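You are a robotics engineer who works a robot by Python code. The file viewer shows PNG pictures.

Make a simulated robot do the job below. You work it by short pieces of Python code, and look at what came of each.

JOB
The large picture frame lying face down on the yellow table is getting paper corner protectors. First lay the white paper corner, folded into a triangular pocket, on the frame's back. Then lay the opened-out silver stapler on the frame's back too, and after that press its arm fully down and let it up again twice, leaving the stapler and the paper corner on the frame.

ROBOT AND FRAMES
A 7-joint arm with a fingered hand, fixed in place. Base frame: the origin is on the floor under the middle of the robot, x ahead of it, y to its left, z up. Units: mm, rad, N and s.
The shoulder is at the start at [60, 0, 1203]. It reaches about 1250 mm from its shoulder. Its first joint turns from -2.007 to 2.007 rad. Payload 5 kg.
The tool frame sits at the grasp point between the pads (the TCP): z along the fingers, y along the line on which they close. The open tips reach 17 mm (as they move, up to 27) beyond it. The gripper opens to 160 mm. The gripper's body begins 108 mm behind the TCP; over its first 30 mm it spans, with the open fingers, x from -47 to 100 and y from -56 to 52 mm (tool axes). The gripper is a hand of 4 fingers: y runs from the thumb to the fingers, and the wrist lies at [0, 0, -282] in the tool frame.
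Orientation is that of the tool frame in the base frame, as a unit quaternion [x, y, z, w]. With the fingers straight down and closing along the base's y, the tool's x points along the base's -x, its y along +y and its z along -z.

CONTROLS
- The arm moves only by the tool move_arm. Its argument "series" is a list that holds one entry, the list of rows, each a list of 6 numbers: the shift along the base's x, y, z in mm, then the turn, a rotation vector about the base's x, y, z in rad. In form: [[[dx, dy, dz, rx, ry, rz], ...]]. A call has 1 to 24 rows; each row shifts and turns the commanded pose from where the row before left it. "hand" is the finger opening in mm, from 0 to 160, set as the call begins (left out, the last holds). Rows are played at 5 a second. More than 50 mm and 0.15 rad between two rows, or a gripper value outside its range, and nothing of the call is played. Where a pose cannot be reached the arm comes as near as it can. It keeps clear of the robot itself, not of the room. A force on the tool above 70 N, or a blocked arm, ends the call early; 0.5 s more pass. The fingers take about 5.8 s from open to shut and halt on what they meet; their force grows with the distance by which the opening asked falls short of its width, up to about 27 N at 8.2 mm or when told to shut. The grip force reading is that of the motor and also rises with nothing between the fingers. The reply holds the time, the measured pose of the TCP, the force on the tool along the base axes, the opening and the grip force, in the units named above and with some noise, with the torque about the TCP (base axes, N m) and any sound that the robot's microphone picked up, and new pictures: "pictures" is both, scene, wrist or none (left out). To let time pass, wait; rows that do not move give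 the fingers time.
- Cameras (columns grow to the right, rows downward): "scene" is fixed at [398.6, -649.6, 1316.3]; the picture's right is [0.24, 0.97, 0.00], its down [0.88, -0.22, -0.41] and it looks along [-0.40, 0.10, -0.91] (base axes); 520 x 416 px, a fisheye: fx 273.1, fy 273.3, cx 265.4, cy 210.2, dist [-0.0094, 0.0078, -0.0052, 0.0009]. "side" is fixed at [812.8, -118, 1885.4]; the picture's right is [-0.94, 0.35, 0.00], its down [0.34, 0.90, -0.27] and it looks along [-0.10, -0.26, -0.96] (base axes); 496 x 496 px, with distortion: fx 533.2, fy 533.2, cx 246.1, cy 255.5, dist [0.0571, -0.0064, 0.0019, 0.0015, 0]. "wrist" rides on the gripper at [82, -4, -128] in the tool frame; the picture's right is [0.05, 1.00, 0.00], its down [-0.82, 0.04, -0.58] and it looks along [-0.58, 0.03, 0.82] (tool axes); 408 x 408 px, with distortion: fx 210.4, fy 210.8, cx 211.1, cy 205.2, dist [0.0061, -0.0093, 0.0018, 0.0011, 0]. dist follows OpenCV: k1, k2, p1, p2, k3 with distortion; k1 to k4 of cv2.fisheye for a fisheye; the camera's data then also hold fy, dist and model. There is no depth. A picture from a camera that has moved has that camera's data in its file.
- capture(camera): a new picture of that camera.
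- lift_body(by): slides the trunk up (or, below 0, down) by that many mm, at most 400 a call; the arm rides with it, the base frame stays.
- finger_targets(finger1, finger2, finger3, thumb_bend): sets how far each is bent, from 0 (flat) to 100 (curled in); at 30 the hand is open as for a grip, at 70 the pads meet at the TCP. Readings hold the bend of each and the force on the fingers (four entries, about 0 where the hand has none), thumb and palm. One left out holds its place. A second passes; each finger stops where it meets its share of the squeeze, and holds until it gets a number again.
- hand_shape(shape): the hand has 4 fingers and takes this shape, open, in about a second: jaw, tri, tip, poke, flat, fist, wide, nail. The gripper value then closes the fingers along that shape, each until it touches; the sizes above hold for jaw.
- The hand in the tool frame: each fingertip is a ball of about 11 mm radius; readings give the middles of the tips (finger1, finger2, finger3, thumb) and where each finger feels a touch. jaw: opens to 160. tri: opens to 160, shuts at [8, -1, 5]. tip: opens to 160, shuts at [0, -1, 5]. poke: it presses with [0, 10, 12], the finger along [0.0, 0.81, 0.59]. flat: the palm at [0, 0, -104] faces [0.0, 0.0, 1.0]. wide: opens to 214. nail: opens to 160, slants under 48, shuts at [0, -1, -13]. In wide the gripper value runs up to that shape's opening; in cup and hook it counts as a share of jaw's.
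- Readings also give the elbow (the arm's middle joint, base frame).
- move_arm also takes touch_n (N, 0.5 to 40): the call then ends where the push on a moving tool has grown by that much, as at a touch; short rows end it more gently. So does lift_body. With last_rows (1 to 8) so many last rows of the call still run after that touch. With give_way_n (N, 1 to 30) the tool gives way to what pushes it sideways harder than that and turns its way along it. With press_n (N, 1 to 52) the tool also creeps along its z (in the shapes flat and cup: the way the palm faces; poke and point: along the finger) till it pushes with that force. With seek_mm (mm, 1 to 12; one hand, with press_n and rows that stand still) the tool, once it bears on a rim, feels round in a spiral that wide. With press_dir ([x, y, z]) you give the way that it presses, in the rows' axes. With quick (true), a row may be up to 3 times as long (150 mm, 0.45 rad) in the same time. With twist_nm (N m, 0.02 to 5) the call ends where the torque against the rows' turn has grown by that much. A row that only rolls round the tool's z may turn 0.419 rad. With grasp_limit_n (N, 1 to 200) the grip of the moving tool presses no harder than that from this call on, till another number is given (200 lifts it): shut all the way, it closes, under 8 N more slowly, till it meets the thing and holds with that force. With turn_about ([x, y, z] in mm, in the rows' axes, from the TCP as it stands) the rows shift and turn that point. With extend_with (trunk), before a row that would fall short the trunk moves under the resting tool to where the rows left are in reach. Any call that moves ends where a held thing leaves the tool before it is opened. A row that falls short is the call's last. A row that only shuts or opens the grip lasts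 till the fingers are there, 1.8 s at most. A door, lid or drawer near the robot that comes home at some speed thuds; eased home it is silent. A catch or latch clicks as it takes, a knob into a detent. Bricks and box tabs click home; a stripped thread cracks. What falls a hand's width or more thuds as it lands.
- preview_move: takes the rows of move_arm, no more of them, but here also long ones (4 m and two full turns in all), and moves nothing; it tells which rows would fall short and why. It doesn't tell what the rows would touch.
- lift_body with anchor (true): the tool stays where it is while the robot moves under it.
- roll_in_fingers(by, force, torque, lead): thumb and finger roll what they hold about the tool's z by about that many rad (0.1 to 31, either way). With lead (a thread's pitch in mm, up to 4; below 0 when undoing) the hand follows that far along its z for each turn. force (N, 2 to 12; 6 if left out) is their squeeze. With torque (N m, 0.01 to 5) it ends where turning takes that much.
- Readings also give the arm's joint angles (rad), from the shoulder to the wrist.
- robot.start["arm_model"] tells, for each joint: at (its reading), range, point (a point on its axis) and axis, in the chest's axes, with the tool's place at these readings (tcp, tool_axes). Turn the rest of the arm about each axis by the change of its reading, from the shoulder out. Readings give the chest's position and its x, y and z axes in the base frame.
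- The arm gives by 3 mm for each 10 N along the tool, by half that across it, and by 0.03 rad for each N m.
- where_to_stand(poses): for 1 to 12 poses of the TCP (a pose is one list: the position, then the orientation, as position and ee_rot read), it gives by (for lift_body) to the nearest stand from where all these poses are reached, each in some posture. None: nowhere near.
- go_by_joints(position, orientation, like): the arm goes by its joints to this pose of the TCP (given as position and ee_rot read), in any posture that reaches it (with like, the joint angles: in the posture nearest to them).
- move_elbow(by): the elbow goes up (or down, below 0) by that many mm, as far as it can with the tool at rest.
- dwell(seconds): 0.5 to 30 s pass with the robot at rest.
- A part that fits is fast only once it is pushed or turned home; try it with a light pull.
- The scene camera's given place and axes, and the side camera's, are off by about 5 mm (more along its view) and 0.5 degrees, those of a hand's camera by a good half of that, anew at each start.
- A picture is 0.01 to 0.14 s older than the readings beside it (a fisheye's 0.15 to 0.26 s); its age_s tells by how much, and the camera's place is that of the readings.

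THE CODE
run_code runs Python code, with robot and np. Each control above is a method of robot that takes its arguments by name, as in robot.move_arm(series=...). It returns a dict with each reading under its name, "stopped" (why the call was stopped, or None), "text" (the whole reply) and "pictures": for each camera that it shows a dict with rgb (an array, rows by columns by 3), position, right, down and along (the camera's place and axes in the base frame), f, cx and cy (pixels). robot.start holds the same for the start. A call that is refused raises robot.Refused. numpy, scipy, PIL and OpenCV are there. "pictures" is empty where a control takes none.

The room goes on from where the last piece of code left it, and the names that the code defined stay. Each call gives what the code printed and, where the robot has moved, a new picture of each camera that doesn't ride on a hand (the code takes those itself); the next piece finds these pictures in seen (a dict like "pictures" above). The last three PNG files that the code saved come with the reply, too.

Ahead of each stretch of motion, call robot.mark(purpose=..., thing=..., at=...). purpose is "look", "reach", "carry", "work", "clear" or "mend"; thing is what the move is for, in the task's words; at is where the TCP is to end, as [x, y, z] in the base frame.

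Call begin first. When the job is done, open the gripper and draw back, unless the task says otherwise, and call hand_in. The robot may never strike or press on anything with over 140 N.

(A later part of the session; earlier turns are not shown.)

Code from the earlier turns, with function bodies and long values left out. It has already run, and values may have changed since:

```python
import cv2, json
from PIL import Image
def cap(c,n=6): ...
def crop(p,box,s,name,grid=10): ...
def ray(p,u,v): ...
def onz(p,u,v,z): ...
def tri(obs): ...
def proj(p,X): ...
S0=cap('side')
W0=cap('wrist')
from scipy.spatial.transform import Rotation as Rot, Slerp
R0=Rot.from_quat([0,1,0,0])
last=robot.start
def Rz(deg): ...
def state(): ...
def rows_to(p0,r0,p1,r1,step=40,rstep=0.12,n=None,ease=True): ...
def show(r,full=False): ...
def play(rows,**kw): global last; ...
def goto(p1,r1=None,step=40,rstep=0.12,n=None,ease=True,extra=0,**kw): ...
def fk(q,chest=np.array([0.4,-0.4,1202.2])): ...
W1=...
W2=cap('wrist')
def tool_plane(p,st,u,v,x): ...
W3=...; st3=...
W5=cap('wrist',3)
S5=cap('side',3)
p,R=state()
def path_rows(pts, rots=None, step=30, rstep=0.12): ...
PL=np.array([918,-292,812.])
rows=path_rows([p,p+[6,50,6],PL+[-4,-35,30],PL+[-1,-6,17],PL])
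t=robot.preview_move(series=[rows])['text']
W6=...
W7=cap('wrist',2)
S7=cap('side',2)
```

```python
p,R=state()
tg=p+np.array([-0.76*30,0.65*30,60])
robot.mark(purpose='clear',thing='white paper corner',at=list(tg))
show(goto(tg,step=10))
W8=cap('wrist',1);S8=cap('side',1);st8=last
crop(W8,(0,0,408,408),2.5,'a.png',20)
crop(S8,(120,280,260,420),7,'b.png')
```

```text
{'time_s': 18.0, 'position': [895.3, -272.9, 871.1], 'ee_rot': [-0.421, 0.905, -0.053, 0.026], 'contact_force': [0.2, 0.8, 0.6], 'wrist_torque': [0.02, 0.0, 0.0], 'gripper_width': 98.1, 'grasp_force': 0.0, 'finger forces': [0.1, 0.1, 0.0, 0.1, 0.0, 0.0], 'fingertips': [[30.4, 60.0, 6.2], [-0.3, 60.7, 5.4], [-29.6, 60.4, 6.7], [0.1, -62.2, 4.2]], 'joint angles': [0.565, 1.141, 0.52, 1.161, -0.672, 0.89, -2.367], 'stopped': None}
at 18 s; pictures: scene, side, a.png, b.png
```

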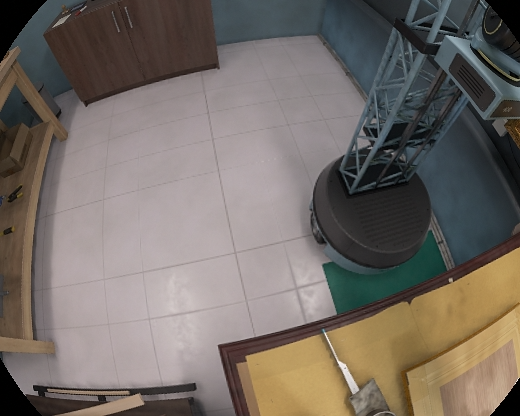

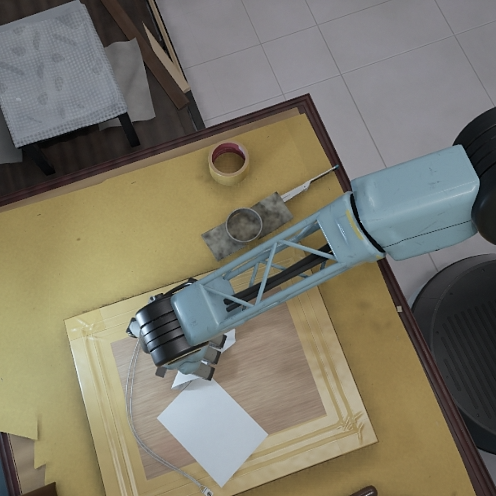

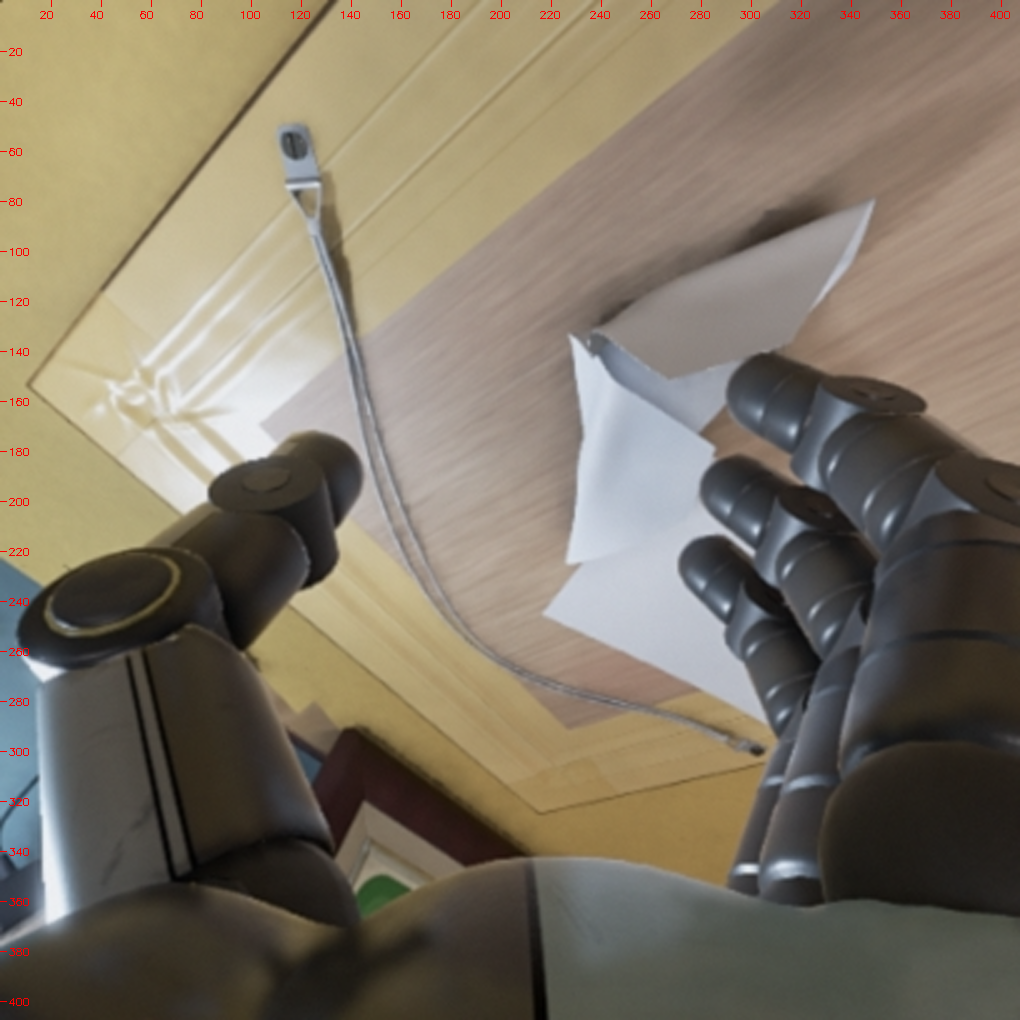

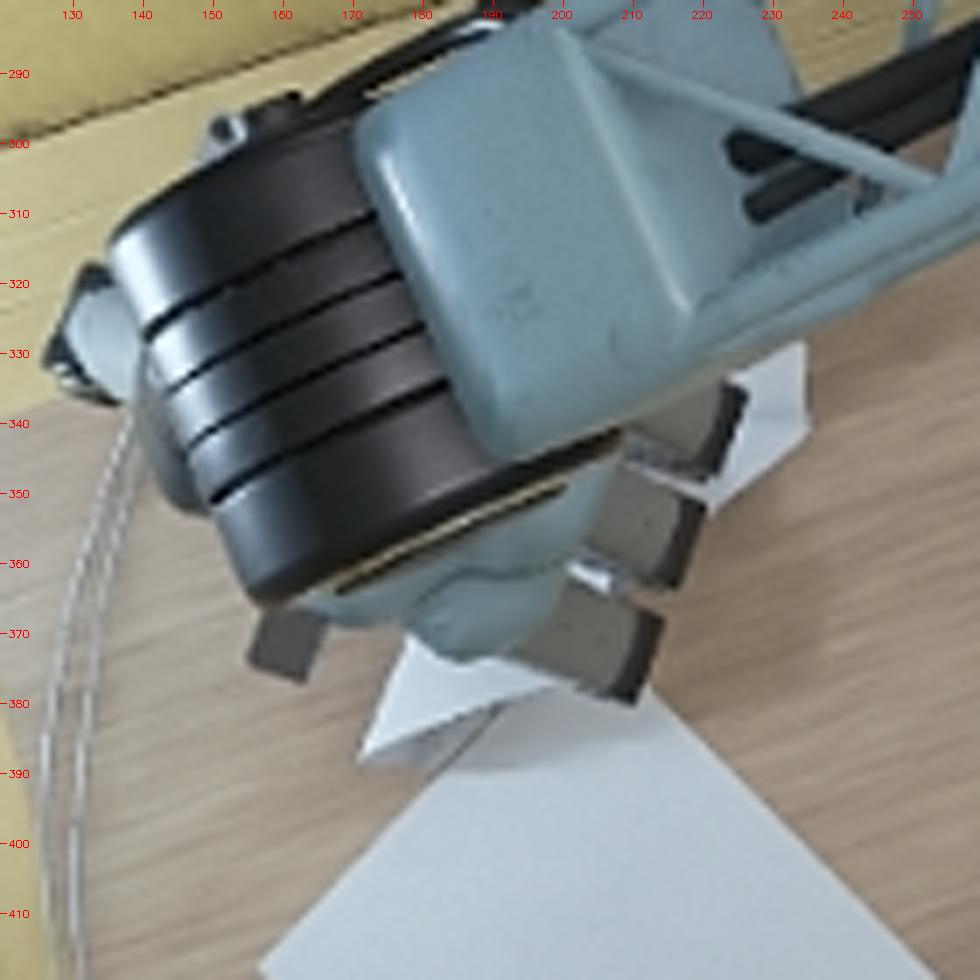

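```python
import time
ims=[]
for i in range(3):
    ims.append(cap('wrist',1)['rgb'][50:260,190:380])
    last=robot.dwell(seconds=0.5)
ims.append(cap('wrist',1)['rgb'][50:260,190:380])
im=np.vstack([np.hstack(ims[:2]),np.hstack(ims[2:])])
Image.fromarray(cv2.resize(im,None,fx=2.5,fy=2.5,interpolation=cv2.INTER_CUBIC)).save('a.png')
W8=cap('wrist',3);S8=cap('side',3);st8=last
crop(S8,(120,280,260,420),7,'b.png')
```

```text
at 20 s; pictures: scene, side, a.png, b.png
```

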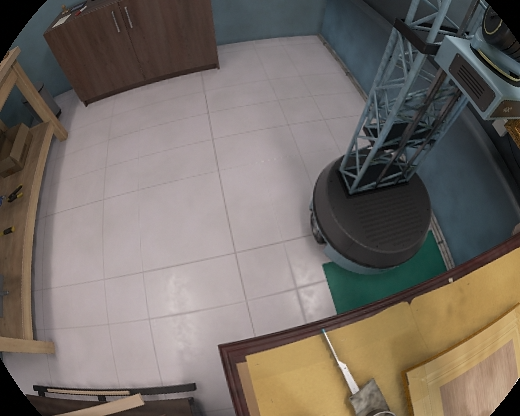

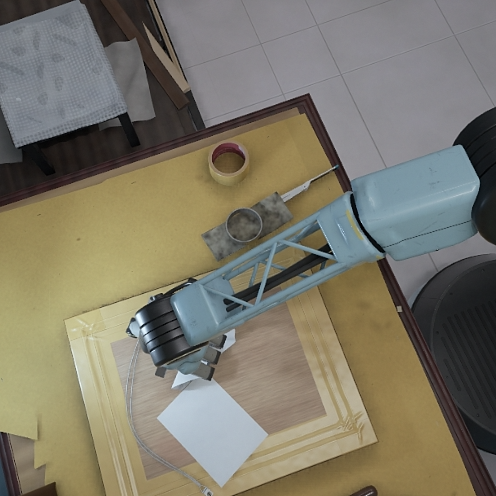

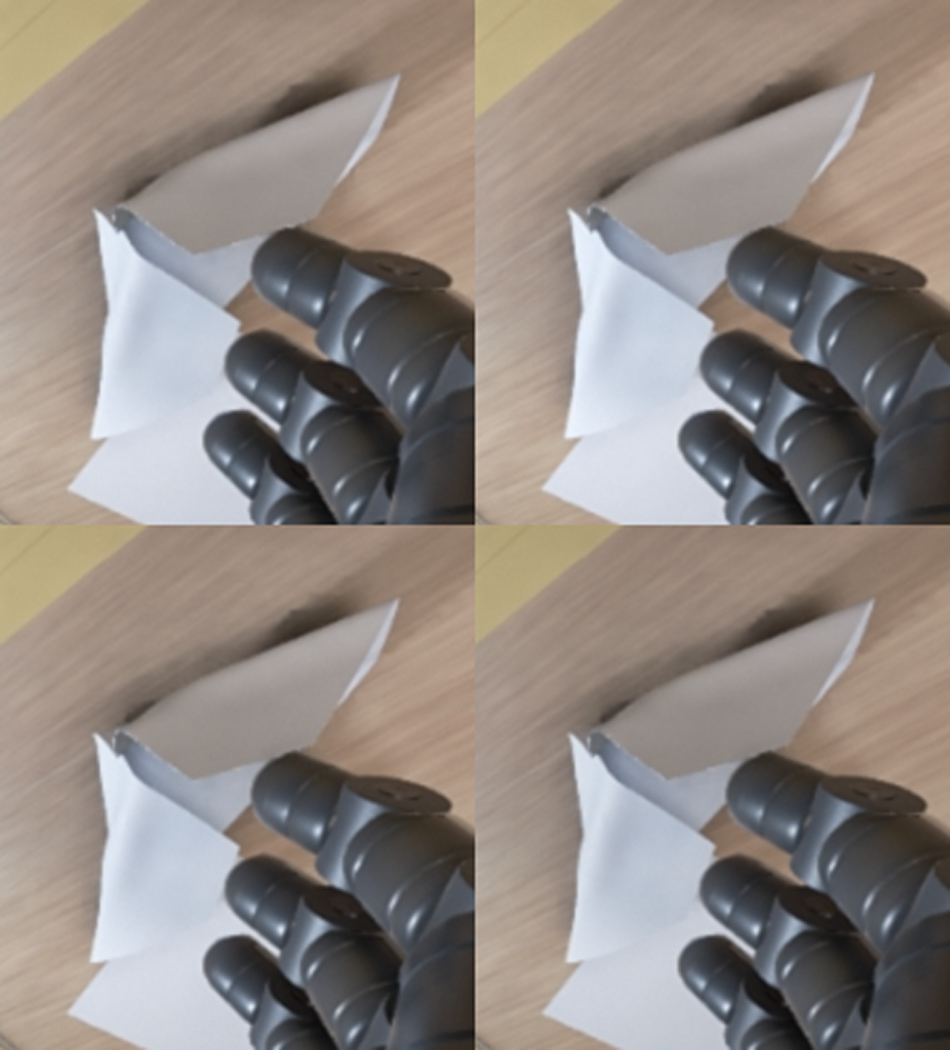

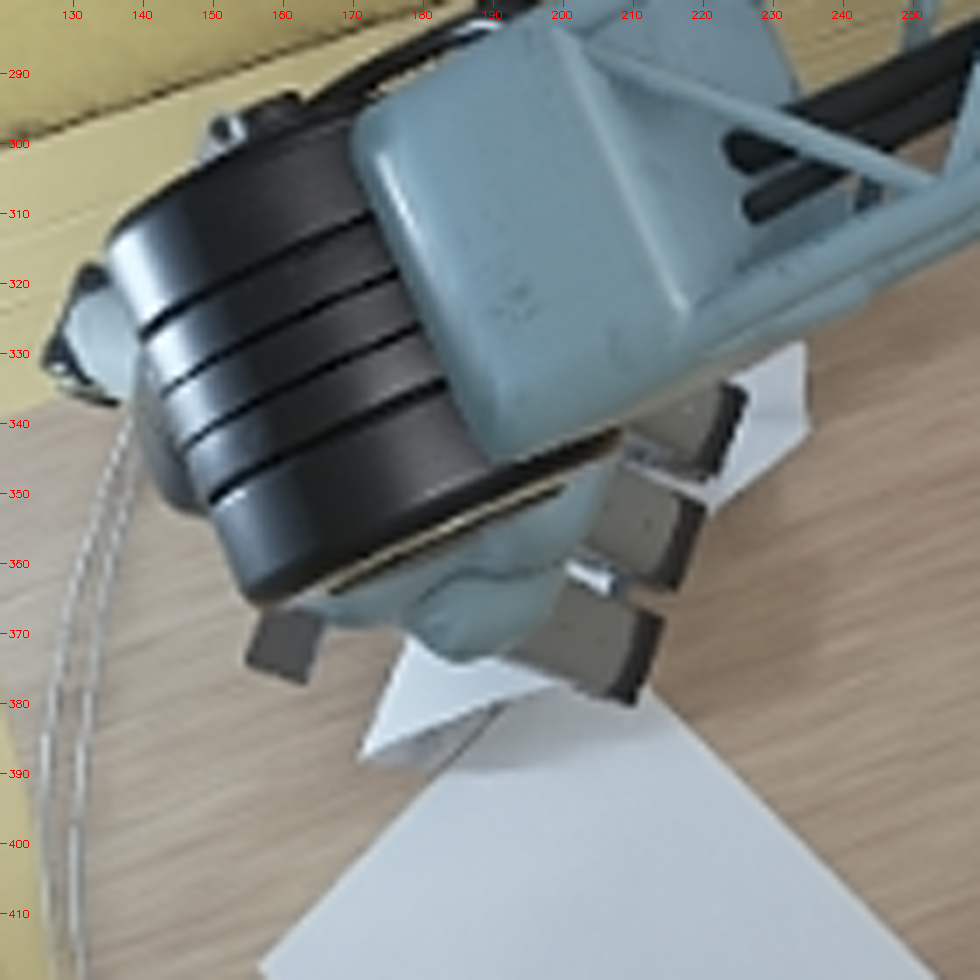

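```python
p,R=state()
tg=p+np.array([-45,22,45])
robot.mark(purpose='clear',thing='white paper corner',at=list(tg))
show(goto(tg,step=18))
W9=cap('wrist',3);S9=cap('side',3);st9=last
crop(W9,(130,50,330,250),5,'a.png',10)
crop(W8,(190,50,390,250),5,'b.png',10)
```

```text
{'time_s': 20.9, 'position': [852.1, -251.6, 914.1], 'ee_rot': [-0.42, 0.906, -0.054, 0.027], 'contact_force': [-0.4, 0.8, 0.2], 'wrist_torque': [-0.01, 0.02, -0.01], 'gripper_width': 98.1, 'grasp_force': 0.1, 'finger forces': [0.0, 0.0, 0.0, 0.1, 0.0, 0.0], 'fingertips': [[30.4, 60.0, 6.2], [-0.3, 60.7, 5.4], [-29.6, 60.4, 6.7], [0.1, -62.2, 4.2]], 'joint angles': [0.602, 0.998, 0.525, 1.367, -0.665, 0.84, -2.311], 'stopped': None}
at 21 s; pictures: scene, side, a.png, b.png
```

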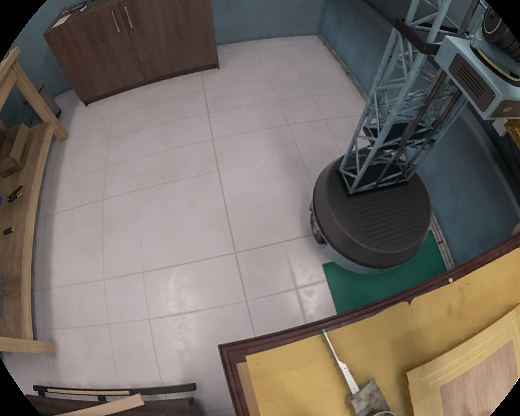

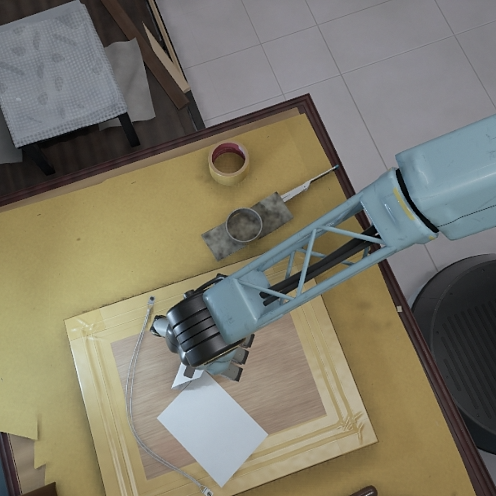

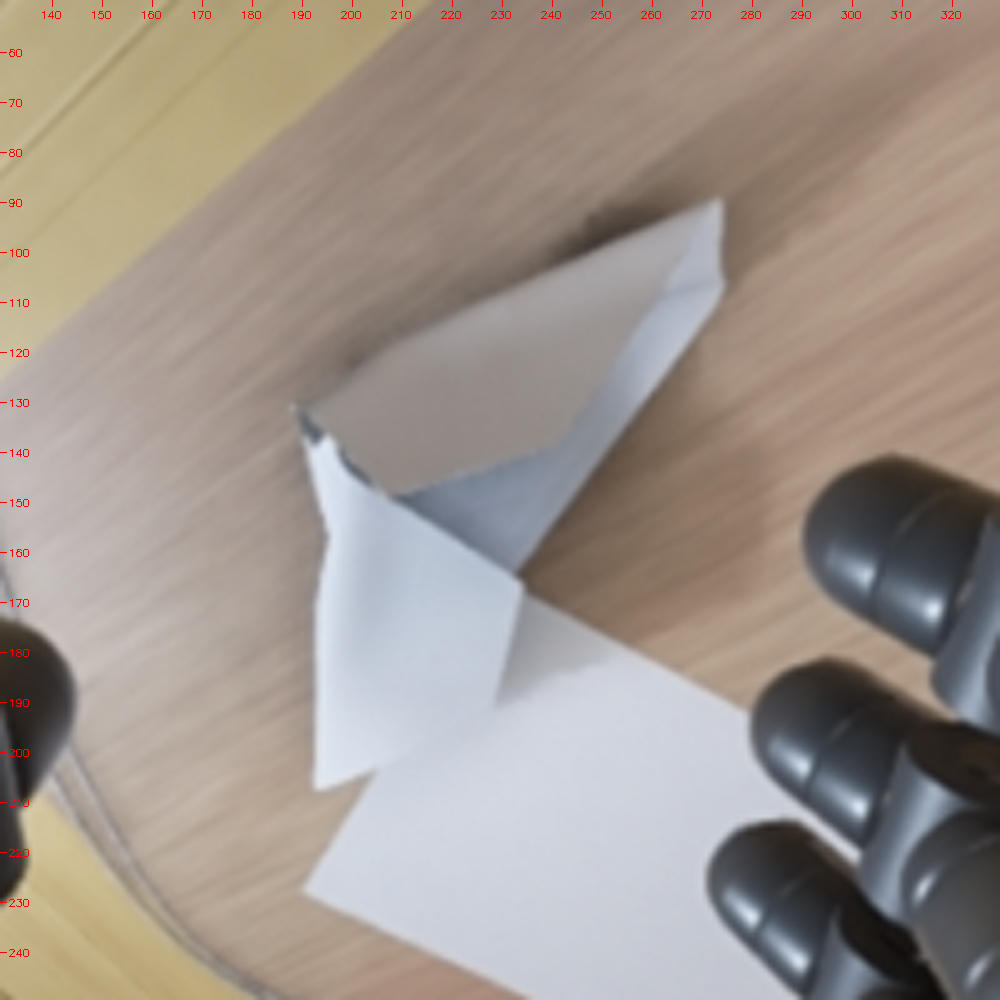

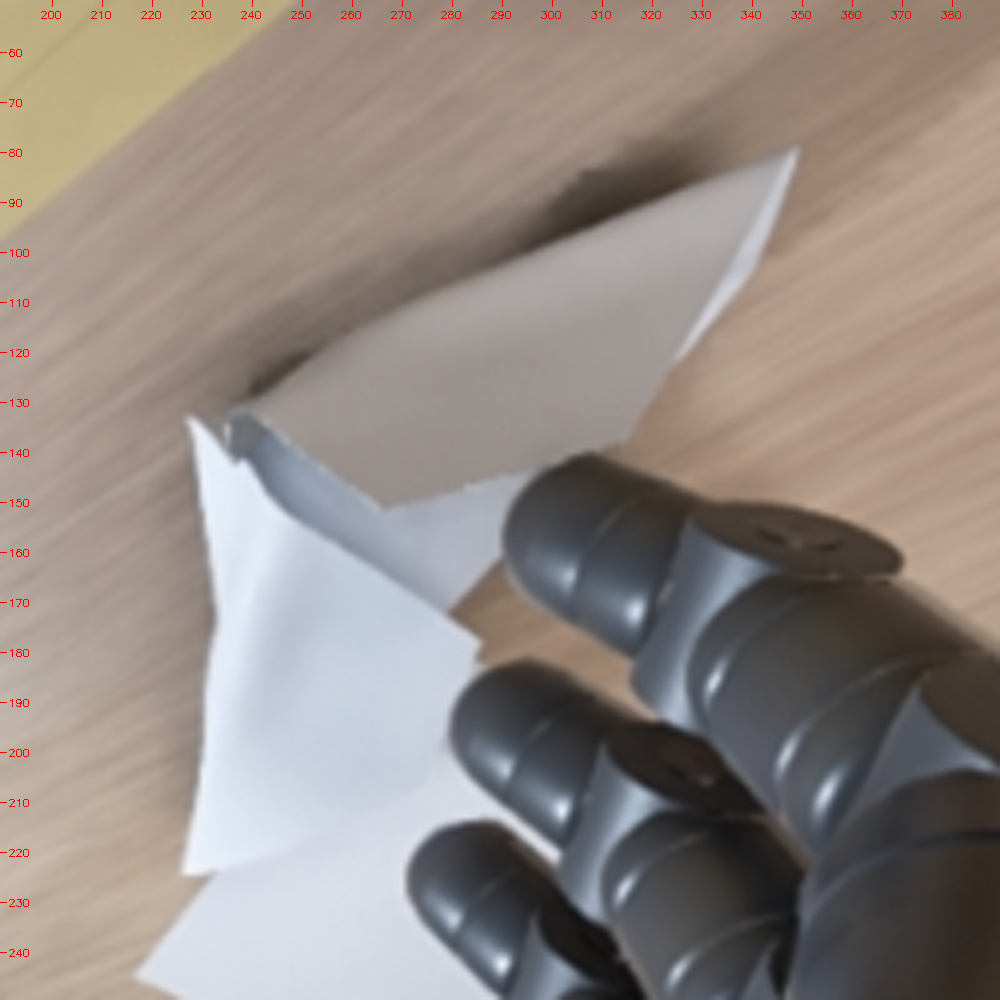

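```python
for n,a,b in [('tipA top',(349.3,78.5),(274,89)),('A corner1',(266.5,151),(207.5,148.7)),('A corner2',(314.5,137.7),(241.5,138.5)),('apex bot',(227.3,132.5),(188.5,130.3)),('apex top B',(238,141.5),(195,136.5)),('apex top A',(240,131.5),(191.5,131)),('B corner1',(285.5,177.5),(234,165.3)),('B corner2',(276,205),(228.5,191.5)),('tipB top',(226.5,224.3),(192.7,207.5)),('sheet',(216.5,245),(190.3,227.3))]:
    print(n,tri([(W8,*a),(W9,*b)]))
print(onz(W9,274.5,107,785),tri([(W9,274.5,107),(S8,235.5,341)]),tri([(W9,274,89),(S8,234.5,328)]),tri([(W9,192.7,207.5),(S8,170.5,388)]))
```

```text
tipA top (array([ 779.922, -267.773,  801.228]), [0.6, 0.6])
A corner1 (array([ 854.311, -268.787,  847.77 ]), [2.2, 2.2])
A corner2 (array([ 823.266, -258.018,  845.824]), [2.2, 2.2])
apex bot (array([ 881.235, -285.538,  786.89 ]), [0.0, 0.0])
apex top B (array([ 873.945, -276.964,  803.9  ]), [0.5, 0.5])
apex top A (array([ 865.187, -287.161,  824.524]), [0.9, 0.9])
B corner1 (array([ 854.063, -226.352,  815.039]), [0.7, 0.7])
B corner2 (array([ 876.492, -203.79 ,  818.407]), [1.1, 1.1])
tipB top (array([ 936.72 , -204.817,  810.281]), [0.0, 0.0])
sheet (array([ 984.212, -163.695,  783.627]), [0.9, 0.9])
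[ 787.234 -248.648  785.   ] (array([ 786.871, -248.916,  786.222]), [0.4, 0.4]) (array([ 780.524, -270.021,  817.607]), [0.4, 0.4]) (array([ 936.597, -205.598,  811.135]), [0.6, 0.6])
at 21 s; pictures: none, as the robot has not moved
```

```python
Rm=Rz(25)*R0*Rot.from_euler('x',-3,degrees=True)
th=np.array([0,-62.2,4.0])
def at_tip(X,R,tip): return np.array(X,float)-R.apply(tip)
p,R=state()
pts=[at_tip(X,Rm,th) for X in [(831,-281,872),(840.7,-257,841),(845.4,-245,819),(845.4,-245,800)]]
robot.mark(purpose='mend',thing='white paper corner',at=list(pts[-1]))
rows=rows_to(p,R,pts[0],Rm,step=22)+path_rows(pts,step=10)
show(play(rows))
W10=cap('wrist',1);st10=last
crop(W10,(0,0,408,408),2.5,'a.png',20)
p,R=state()
show(goto(p+[-12,-14,80],step=14))
W11=cap('wrist',2);st11=last
crop(W11,(0,0,408,408),2.5,'b.png',20)
```

```text
{'time_s': 24.6, 'position': [818.2, -189.8, 807.2], 'ee_rot': [-0.218, 0.976, 0.026, -0.008], 'contact_force': [0.6, -0.5, -0.5], 'wrist_torque': [-0.06, 0.01, 0.0], 'gripper_width': 98.1, 'grasp_force': 0.0, 'finger forces': [0.0, 0.0, 0.0, 0.0, 0.0, 0.0], 'fingertips': [[30.4, 60.0, 6.2], [-0.3, 60.7, 5.4], [-29.6, 60.4, 6.7], [0.1, -62.2, 4.2]], 'joint angles': [0.529, 1.117, 0.452, 1.363, -0.515, 0.817, -1.944], 'stopped': None}
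{'time_s': 26.6, 'position': [807.2, -203.6, 885.7], 'ee_rot': [-0.218, 0.976, 0.026, -0.008], 'contact_force': [-0.6, -0.4, 0.0], 'wrist_torque': [0.01, -0.02, -0.01], 'gripper_width': 99.7, 'grasp_force': 0.0, 'finger forces': [0.0, 0.0, 0.1, 0.0, 0.0, 0.0], 'fingertips': [[30.4, 60.0, 6.2], [-0.3, 60.7, 5.4], [-29.6, 60.4, 6.7], [0.1, -63.3, 3.6]], 'joint angles': [0.576, 1.0, 0.487, 1.417, -0.482, 0.885, -1.972], 'stopped': None}
at 27 s; pictures: scene, side, a.png, b.png
```

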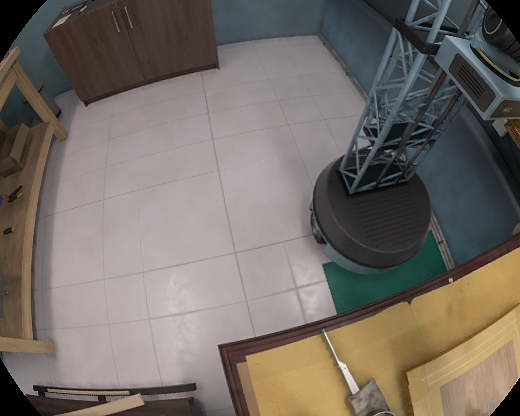

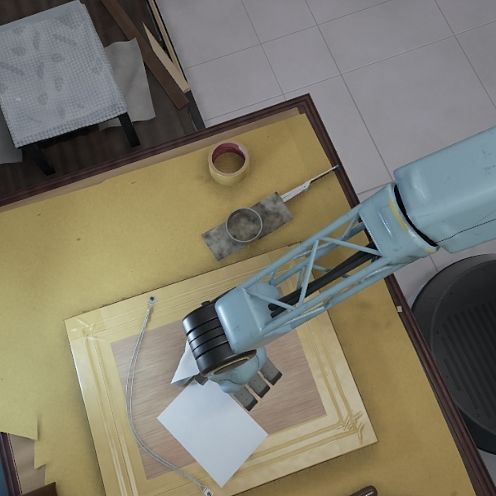

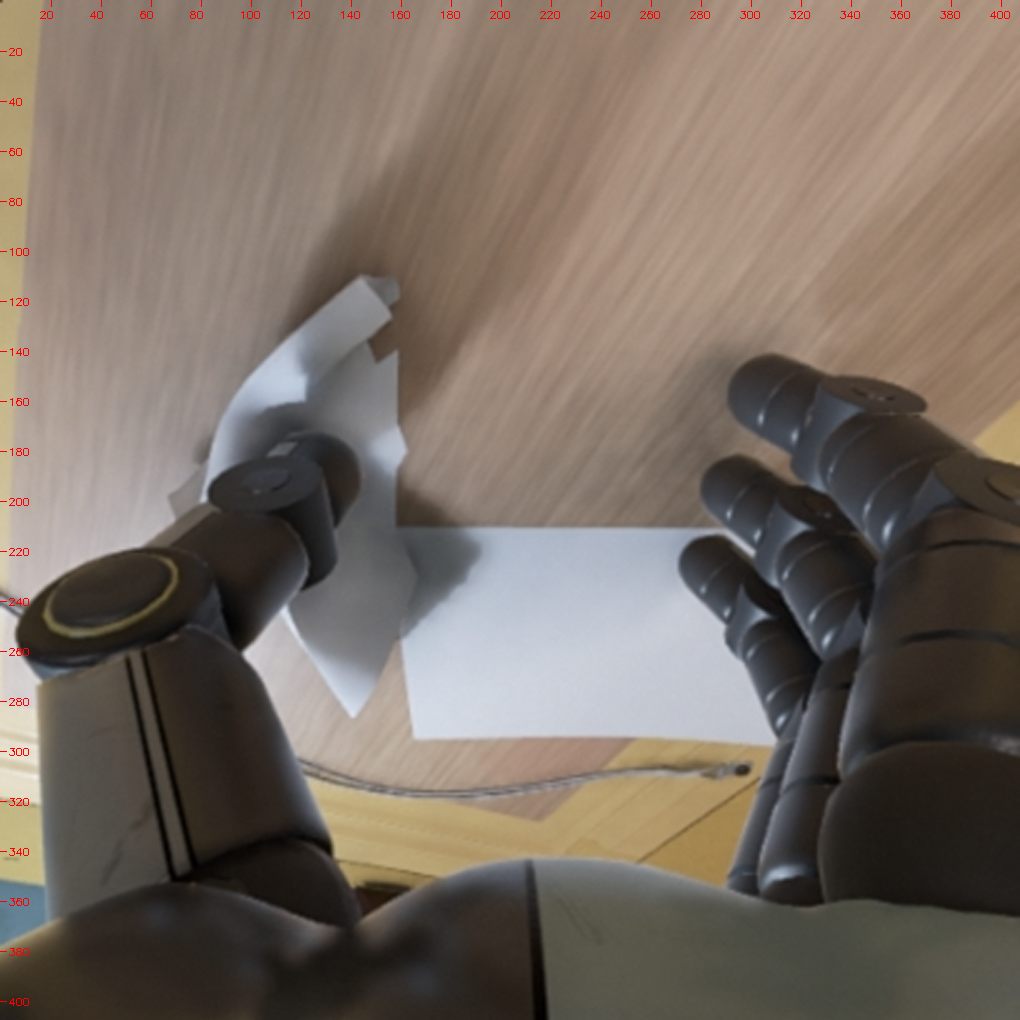

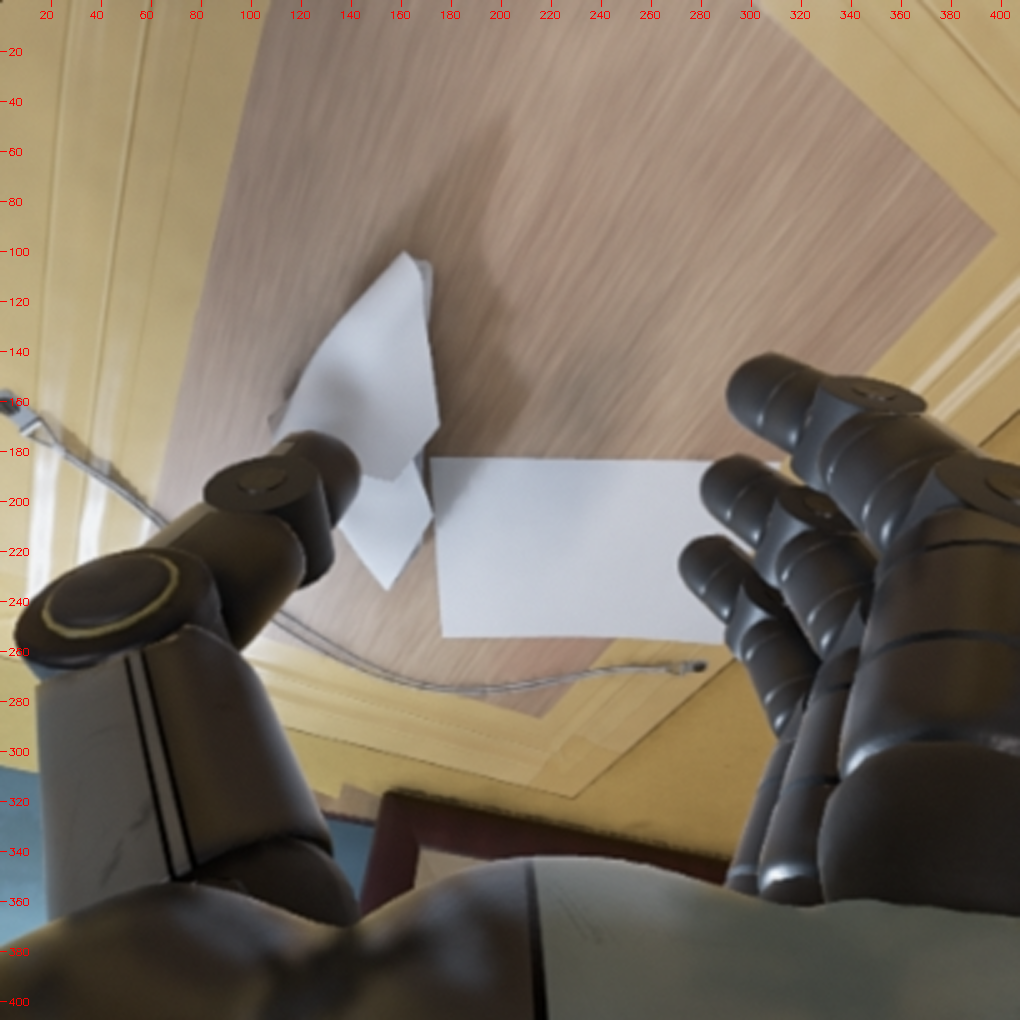

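```python
piv,e=tri([(S0,304.1,186),(W1,219.8,176.7)]);print(piv,e)
teal,e=tri([(S0,336.5,165.7),(W1,228.2,98.5)]);print(teal,e)
for n,(u,v) in dict(tealend=(228.7,93.5),base_l=(216,158),base_r=(218.8,158),br=(223.6,172.5),top_piv=(214,176),bot_piv=(223.3,177.5),top_end=(206.3,212),bot_end=(218.6,212)).items(): print(n,onz(W1,u,v,piv[2]))
Rs=Rz(13)*R0
p,R=state()
PS=np.array([piv[0]+3,piv[1]-2,835])
robot.mark(purpose='reach',thing='opened-out silver stapler',at=[PS[0],PS[1],780])
show(goto(PS,Rs,hand=50))
W12=cap('wrist',4);S12=cap('side',3);st12=last
crop(W12,(0,0,408,408),2.5,'a.png',20)
crop(S12,(130,300,270,420),7,'b.png')
```

```text
[ 522.739 -517.471  781.059] [0.5, 0.5]
[ 435.783 -538.149  779.97 ] [0.1, 0.1]
tealend [ 431.289 -539.4    781.059]
base_l [ 500.233 -529.578  781.059]
base_r [ 499.162 -526.419  781.059]
br [ 515.338 -514.531  781.059]
top_piv [ 523.852 -524.295  781.059]
bot_piv [ 522.049 -512.519  781.059]
top_end [ 581.864 -516.695  781.059]
bot_end [ 576.02  -500.23   781.059]
{'time_s': 29.6, 'position': [526.0, -518.8, 837.0], 'ee_rot': [-0.113, 0.994, 0.003, -0.002], 'contact_force': [-0.7, 0.0, -0.2], 'wrist_torque': [-0.05, 0.0, 0.02], 'gripper_width': 50.4, 'grasp_force': 0.0, 'finger forces': [0.0, 0.1, 0.0, 0.1, 0.0, 0.1], 'fingertips': [[30.0, 36.2, 5.8], [0.0, 35.3, 5.9], [-30.3, 36.0, 6.8], [-0.1, -38.2, 4.0]], 'joint angles': [1.117, 0.93, 0.386, 1.684, -0.529, 0.639, -2.234], 'stopped': None}
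at 30 s; pictures: scene, side, a.png, b.png
```

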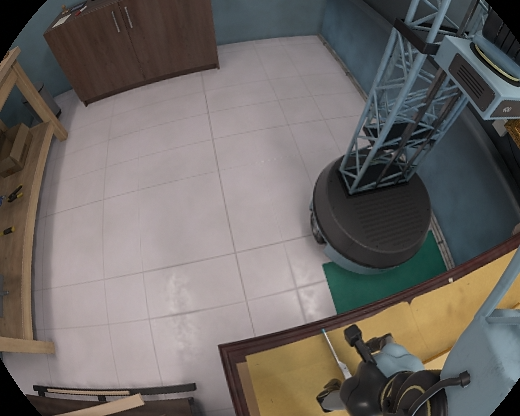

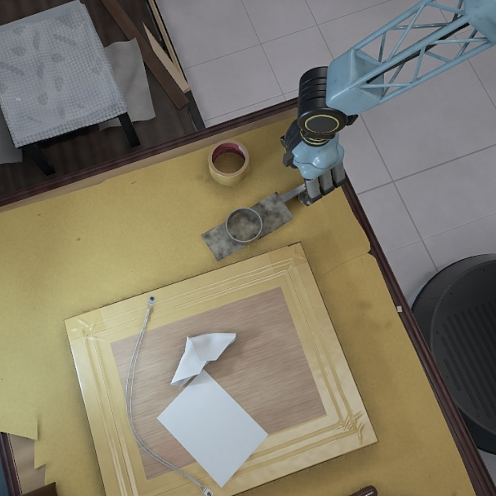

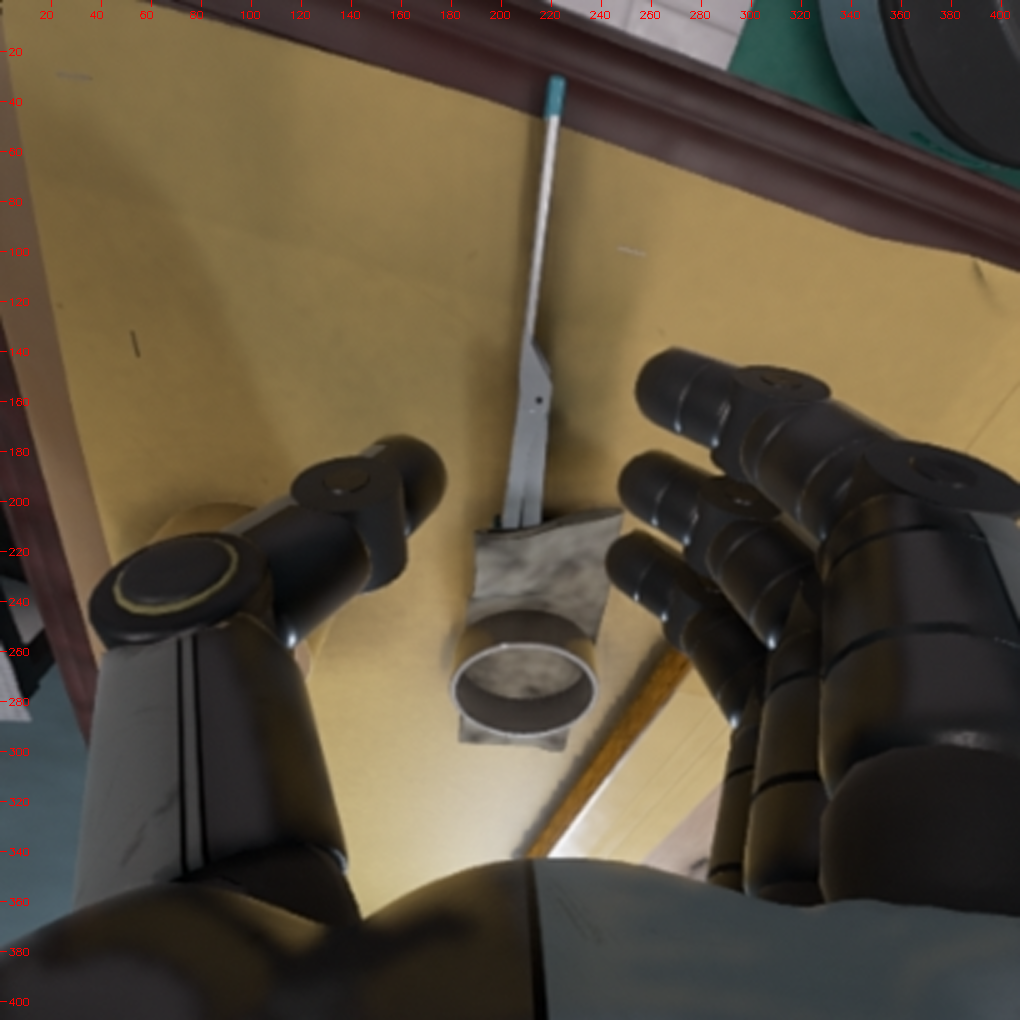

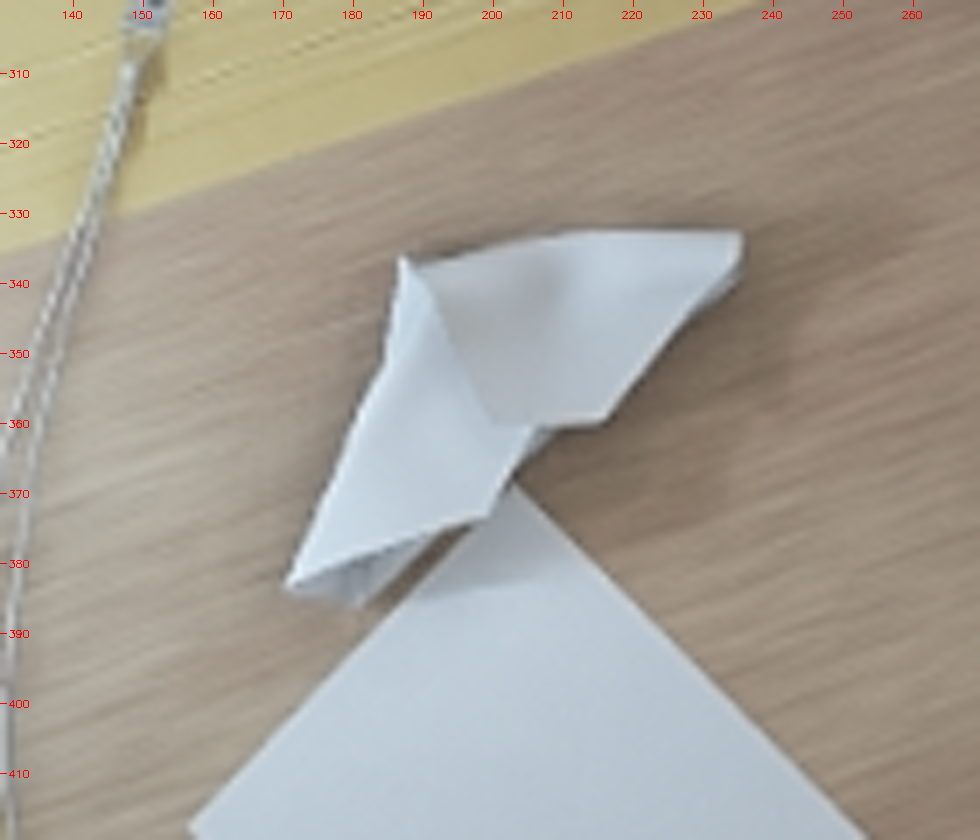

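```python
from scipy.optimize import least_squares
from scipy.ndimage import map_coordinates
def edge_pts(p,c,r,angs):
    g=p['rgb'][:,:,0].astype(float);out=[]
    for a in np.radians(angs):
        t=np.arange(r-7,r+7,0.1);u=c[0]+t*np.cos(a);v=c[1]+t*np.sin(a)
        val=map_coordinates(g,[v,u],order=3);k=np.argmax(np.gradient(val));out.append((u[k],v[k]))
    return out
sil=[]
for Wp,st in [(W12,st12),(W3,st3),(W9,st9),(W11,st11)]:
    R=Rot.from_quat(st['ee_rot'])
    for i,tip in enumerate(st['fingertips']):
        X=R.apply(tip)+st['position'];c=proj(Wp,X)[0]+[4,2];r=210*11/np.linalg.norm(X-Wp['position'])
        angs=range(150,235,12) if i<3 else range(-60,31,12)
        for uv in edge_pts(Wp,c,r,angs): sil.append((Wp,X,uv,i))
obs={
 'apex':[(S0,131,245.5),(W1,162.5,328),(W2,169.5,152.5),(W0,221,327)],
 'tipA':[(S0,171.8,226),(W1,165,306.7),(W2,248,74.5),(W3,278.5,95)],
 'tipB':[(S0,147.5,286.5),(W1,203,333.8),(W2,231,217),(W3,243,269)],
 'hook':[(S0,151.5,298),(W2,243,231.3),(W3,256.5,283.3),(W6,117.8,59.8),(W7,115.8,59.6),(W8,117.3,57.8)],
 'c2':[(S0,64,320),(W2,134.7,265.7),(W3,123.3,311),(W8,10.5,153)],
 'i2':[(S0,110,343),(W2,203.5,278),(W3,206,325.5),(W6,100.7,197),(W8,102.8,169.5)],
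 'p2':[(S0,156.5,417.5),(W2,282.3,326.7),(W8,216.5,245),(W9,190.3,227.3),(W11,176.5,254),(W10,165,295)],
 'p1':[(S0,203.5,369),(W11,171.8,182.3)],
 'i3':[(S0,326.5,414.5),(W11,398.5,93)],
 'piv':[(S0,304.1,186),(W1,219.8,176.7),(W12,215.1,159.4),(W0,235,235.3)],
 'teal':[(S0,336.5,165.7),(W1,228.2,98.5),(W12,221.6,37.8)],
 'fc':[(S0,300.3,242),(W0,281,258.3),(W1,283,237.3)],
 'yc':[(S0,304.3,113.2),(W0,154.7,200.5),(W1,76,54)],
 'staple':[(S0,267.3,136.7),(W1,101.5,153.5),(W12,53.7,137)],
 'staple2':[(W1,249,135.3),(W12,252,100),(W0,245.5,212)],
}
def corr(p,x):
    M=np.array([p['right'],p['down'],p['along']]).T;q=dict(p)
    q['position']=np.array(p['position'])+M@x[:3];M2=M@Rot.from_rotvec(x[3:6]).as_matrix()
    q['right'],q['down'],q['along']=M2.T;return q
names=list(obs)
def res(x):
    r=[]
    for k,n in enumerate(names):
        for p,u,v in obs[n]:
            q=corr(p,x[6:12] if p['f']>500 else x[:6]);r+=list((proj(q,x[13+3*k:16+3*k])[0]-[u,v])/0.6)
    for p,X,uv,i in sil:
        o,d=ray(corr(p,x[:6]),*uv);r.append((np.linalg.norm(np.cross(X-o,d))-x[12])/1.2)
    return np.r_[r,x[:3]/3,x[3:6]/0.005,x[6:9]/5,x[9:12]/0.009]
x0=np.r_[np.zeros(12),11,np.concatenate([tri(obs[n])[0] for n in names])]
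sol=least_squares(res,x0,loss='soft_l1',x_scale=np.r_[[1,1,1,.005,.005,.005]*2,np.ones(len(x0)-12)])
xw,xs=sol.x[:6],sol.x[6:12];print(xw,xs,sol.x[12],np.sqrt(np.mean(sol.fun**2)))
PT={n:sol.x[13+3*k:16+3*k] for k,n in enumerate(names)}
for n in names: print(n,PT[n])
def K(p): return corr(p,xs if p['f']>500 else xw)
crop(W12,(185,120,255,225),10,'a.png')
```

```text
[-2.054 -1.686  3.303 -0.001 -0.    -0.001] [-0.194  0.074 -2.081 -0.001 -0.002 -0.001] 11.706875330449192 0.9517693276690139
apex [ 926.018 -517.914  791.189]
tipA [ 833.021 -528.082  791.5  ]
tipB [ 921.511 -420.777  789.242]
hook [ 923.585 -393.727  786.238]
c2 [1105.701 -416.066  783.56 ]
i2 [1031.064 -336.927  778.673]
p2 [ 986.047 -164.521  779.581]
p1 [ 868.595 -219.311  779.627]
i3 [669.192 -51.381 777.314]
piv [ 523.496 -518.715  777.215]
teal [ 436.801 -539.849  777.549]
fc [ 584.019 -399.142  785.644]
yc [ 448.69  -698.61   759.187]
staple [ 552.142 -673.178  756.675]
staple2 [ 469.061 -500.707  758.789]
at 30 s; pictures: a.png
```

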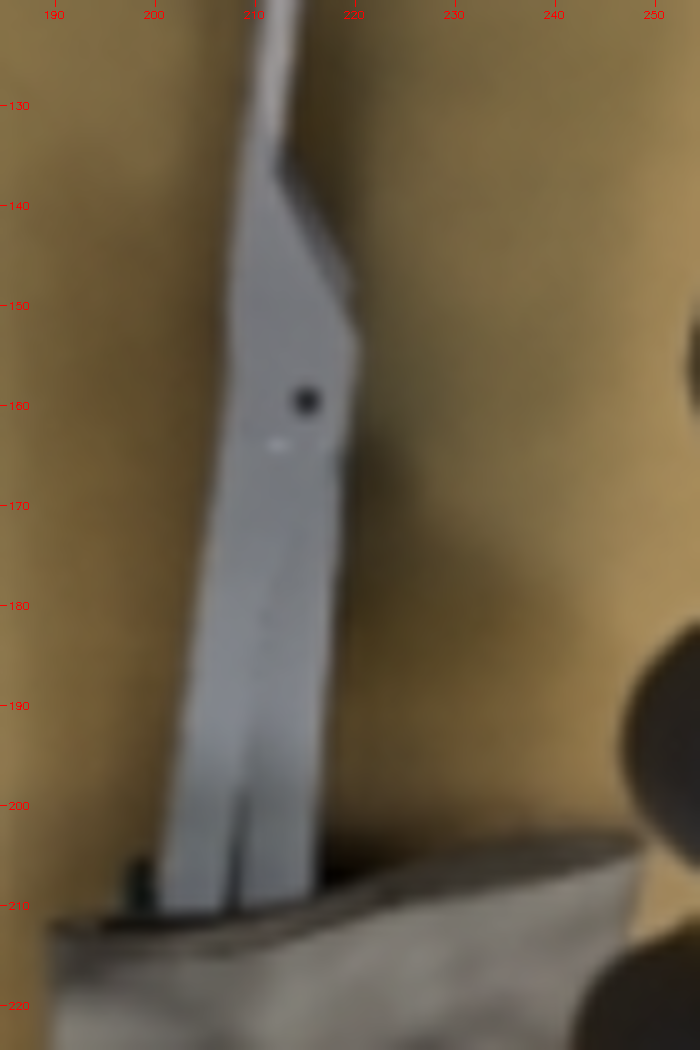

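```python
piv=PT['piv'];Q=K(W12)
pts={n:onz(Q,u,v,piv[2]) for n,(u,v) in dict(piv=(215.1,159.4),tealend=(222.2,30),base_l=(209,135),base_r=(212.6,135),br=(220.4,154),top_piv=(207.3,159),bot_piv=(219.9,160),bot_a=(218.7,168),top_end=(200.4,208),bot_end=(216.2,207),pad=(197,208),strip=(208,211)).items()}
d=pts['bot_end']-pts['bot_a'];print('mag yaw',np.degrees(np.arctan2(d[1],d[0])))
u=d/np.linalg.norm(d);nn=np.array([-u[1],u[0],0])
for n,X in pts.items(): print(n,X,round((X-pts['piv'])@u,1),round((X-pts['piv'])@nn,1))
for uv in [(249,203),(235,204),(222,207)]:
    X=onz(Q,*uv,760);print(X,round((X-pts['piv'])@u,1),round((X-pts['piv'])@nn,1))
SP=pts
```

```text
mag yaw 13.798517773609523
piv [ 523.237 -518.478  777.215] 0.0 0.0
tealend [ 432.57  -540.588  777.215] -93.3 0.2
base_l [ 503.097 -530.038  777.215] -22.3 -6.4
base_r [ 502.24  -527.023  777.215] -22.4 -3.3
br [ 516.871 -515.303  777.215] -5.4 4.6
top_piv [ 524.841 -525.579  777.215] -0.1 -7.3
bot_piv [ 522.583 -513.995  777.215] 0.4 4.5
bot_a [ 530.655 -512.671  777.215] 8.6 3.9
top_end [ 581.175 -517.836  777.215] 56.4 -13.2
bot_end [ 575.232 -501.723  777.215] 54.5 3.9
pad [ 582.178 -521.386  777.215] 56.5 -16.9
strip [ 582.842 -508.817  777.215] 60.2 -4.8
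[ 571.05  -462.577  760.   ] 59.8 42.9
[ 576.848 -477.813  760.   ] 61.8 26.7
[ 585.114 -491.145  760.   ] 66.6 11.8
at 30 s; pictures: none, as the robot has not moved
```

```python
GS=SP['piv']+4*u-0.8*nn;GS[2]=777
Rs=Rz(13)*R0
robot.mark(purpose='reach',thing='opened-out silver stapler',at=list(GS))
show(goto(GS+[0,0,12],Rs,step=16,hand=36))
show(goto(GS,Rs,step=4,ease=False,touch_n=3))
W13=cap('wrist',3);st13=last
crop(W13,(120,100,320,300),5,'a.png',10)
```

```text
{'time_s': 31.0, 'position': [527.3, -517.1, 788.9], 'ee_rot': [-0.112, 0.994, 0.001, 0.003], 'contact_force': [-1.4, 0.5, 0.0], 'wrist_torque': [0.0, 0.0, 0.01], 'gripper_width': 35.2, 'grasp_force': 0.0, 'finger forces': [0.1, 0.0, 0.0, 0.0, 0.1, 0.0], 'fingertips': [[29.3, 28.0, 6.0], [-0.5, 27.4, 5.8], [-30.1, 27.8, 6.6], [-0.4, -30.0, 3.7]], 'joint angles': [1.093, 1.0, 0.353, 1.67, -0.555, 0.571, -2.211], 'stopped': None}
{'time_s': 32.4, 'position': [527.6, -519.1, 779.1], 'ee_rot': [-0.112, 0.994, -0.003, 0.001], 'contact_force': [0.1, 0.3, 0.5], 'wrist_torque': [0.0, 0.04, -0.03], 'gripper_width': 36.6, 'grasp_force': 0.1, 'finger forces': [1.4, 0.0, 0.0, 0.0, 0.0, 0.0], 'fingertips': [[30.1, 28.9, 6.5], [-0.2, 28.8, 6.9], [-30.6, 29.3, 5.5], [0.0, -30.8, 3.3]], 'joint angles': [1.08, 1.014, 0.339, 1.663, -0.565, 0.557, -2.201], 'stopped': "stopped in row 3: the force on the tool changed by as much as was asked; the commanded pose now lies on the row's line, as far along as the tool got"}
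at 32 s; pictures: scene, side, a.png
```

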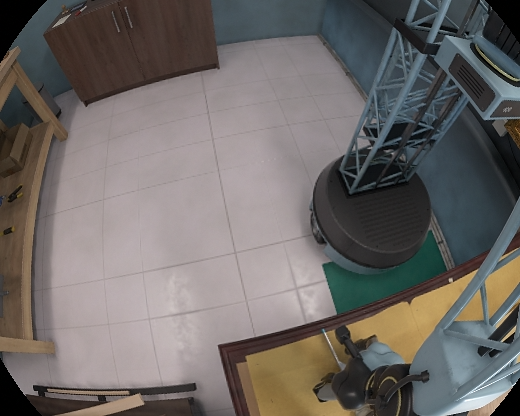

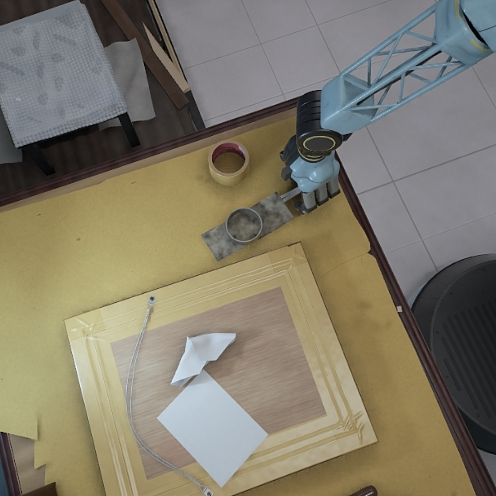

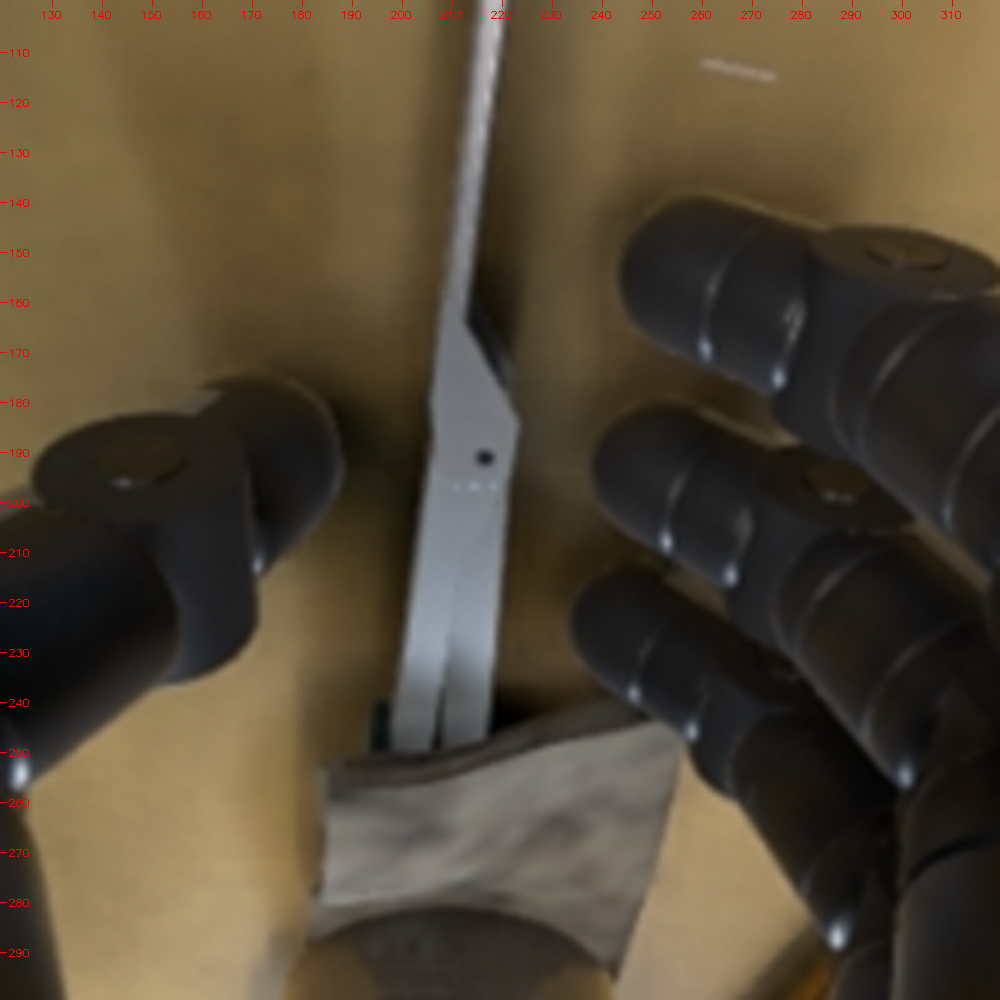

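```python
robot.mark(purpose='reach',thing='opened-out silver stapler',at=list(state()[0]))
show(play([[0,0,0.6,0,0,0]]+[[0]*6]*5,hand=0,grasp_limit_n=14),True)
W14=cap('wrist',3);st14=last
crop(W14,(110,20,330,300),3.6,'a.png',20)
```

```text
time_s: 35.1
position: [526.7, -519.8, 779.2]
ee_rot: [-0.112, 0.994, -0.003, 0.002]
contact_force: [0.0, 0.2, 0.2]
mean force: [0.1, -0.12, -0.03]
wrist_torque: [-0.01, -0.03, 0.01]
gripper_width: 9.1
grasp_force: 14.1
shape: jaw
bend: [71.0, 68.0, 68.0, 67.0]
finger forces: [2.8, 5.3, 4.0, 0.0, 12.0, 0.0]
fingertips: [[29.9, 9.2, 6.4], [0.7, 14.1, 5.9], [-30.0, 13.3, 5.3], [0.2, -18.2, 4.3]]
touch: [[31.0, 0.4, 5.1], [-0.1, 6.8, 5.4], [-30.2, 5.7, 5.2], [-0.7, -8.7, 4.1]]
joint angles: [1.082, 1.012, 0.339, 1.667, -0.565, 0.553, -2.201]
elbow: [283.6, -385.2, 1434.3]
joints allow a turn about the tool's z of: [6.283, -1.222]
trunk travel left (down, up): [-558.0, 432.0]
chest position: [0.4, -0.9, 1201.2]
chest axes: [[1.0, 0.0, -0.0001], [0.0, 1.0, 0.0002], [0.0001, -0.0002, 1.0]]
at 35 s; pictures: scene, side, a.png
```

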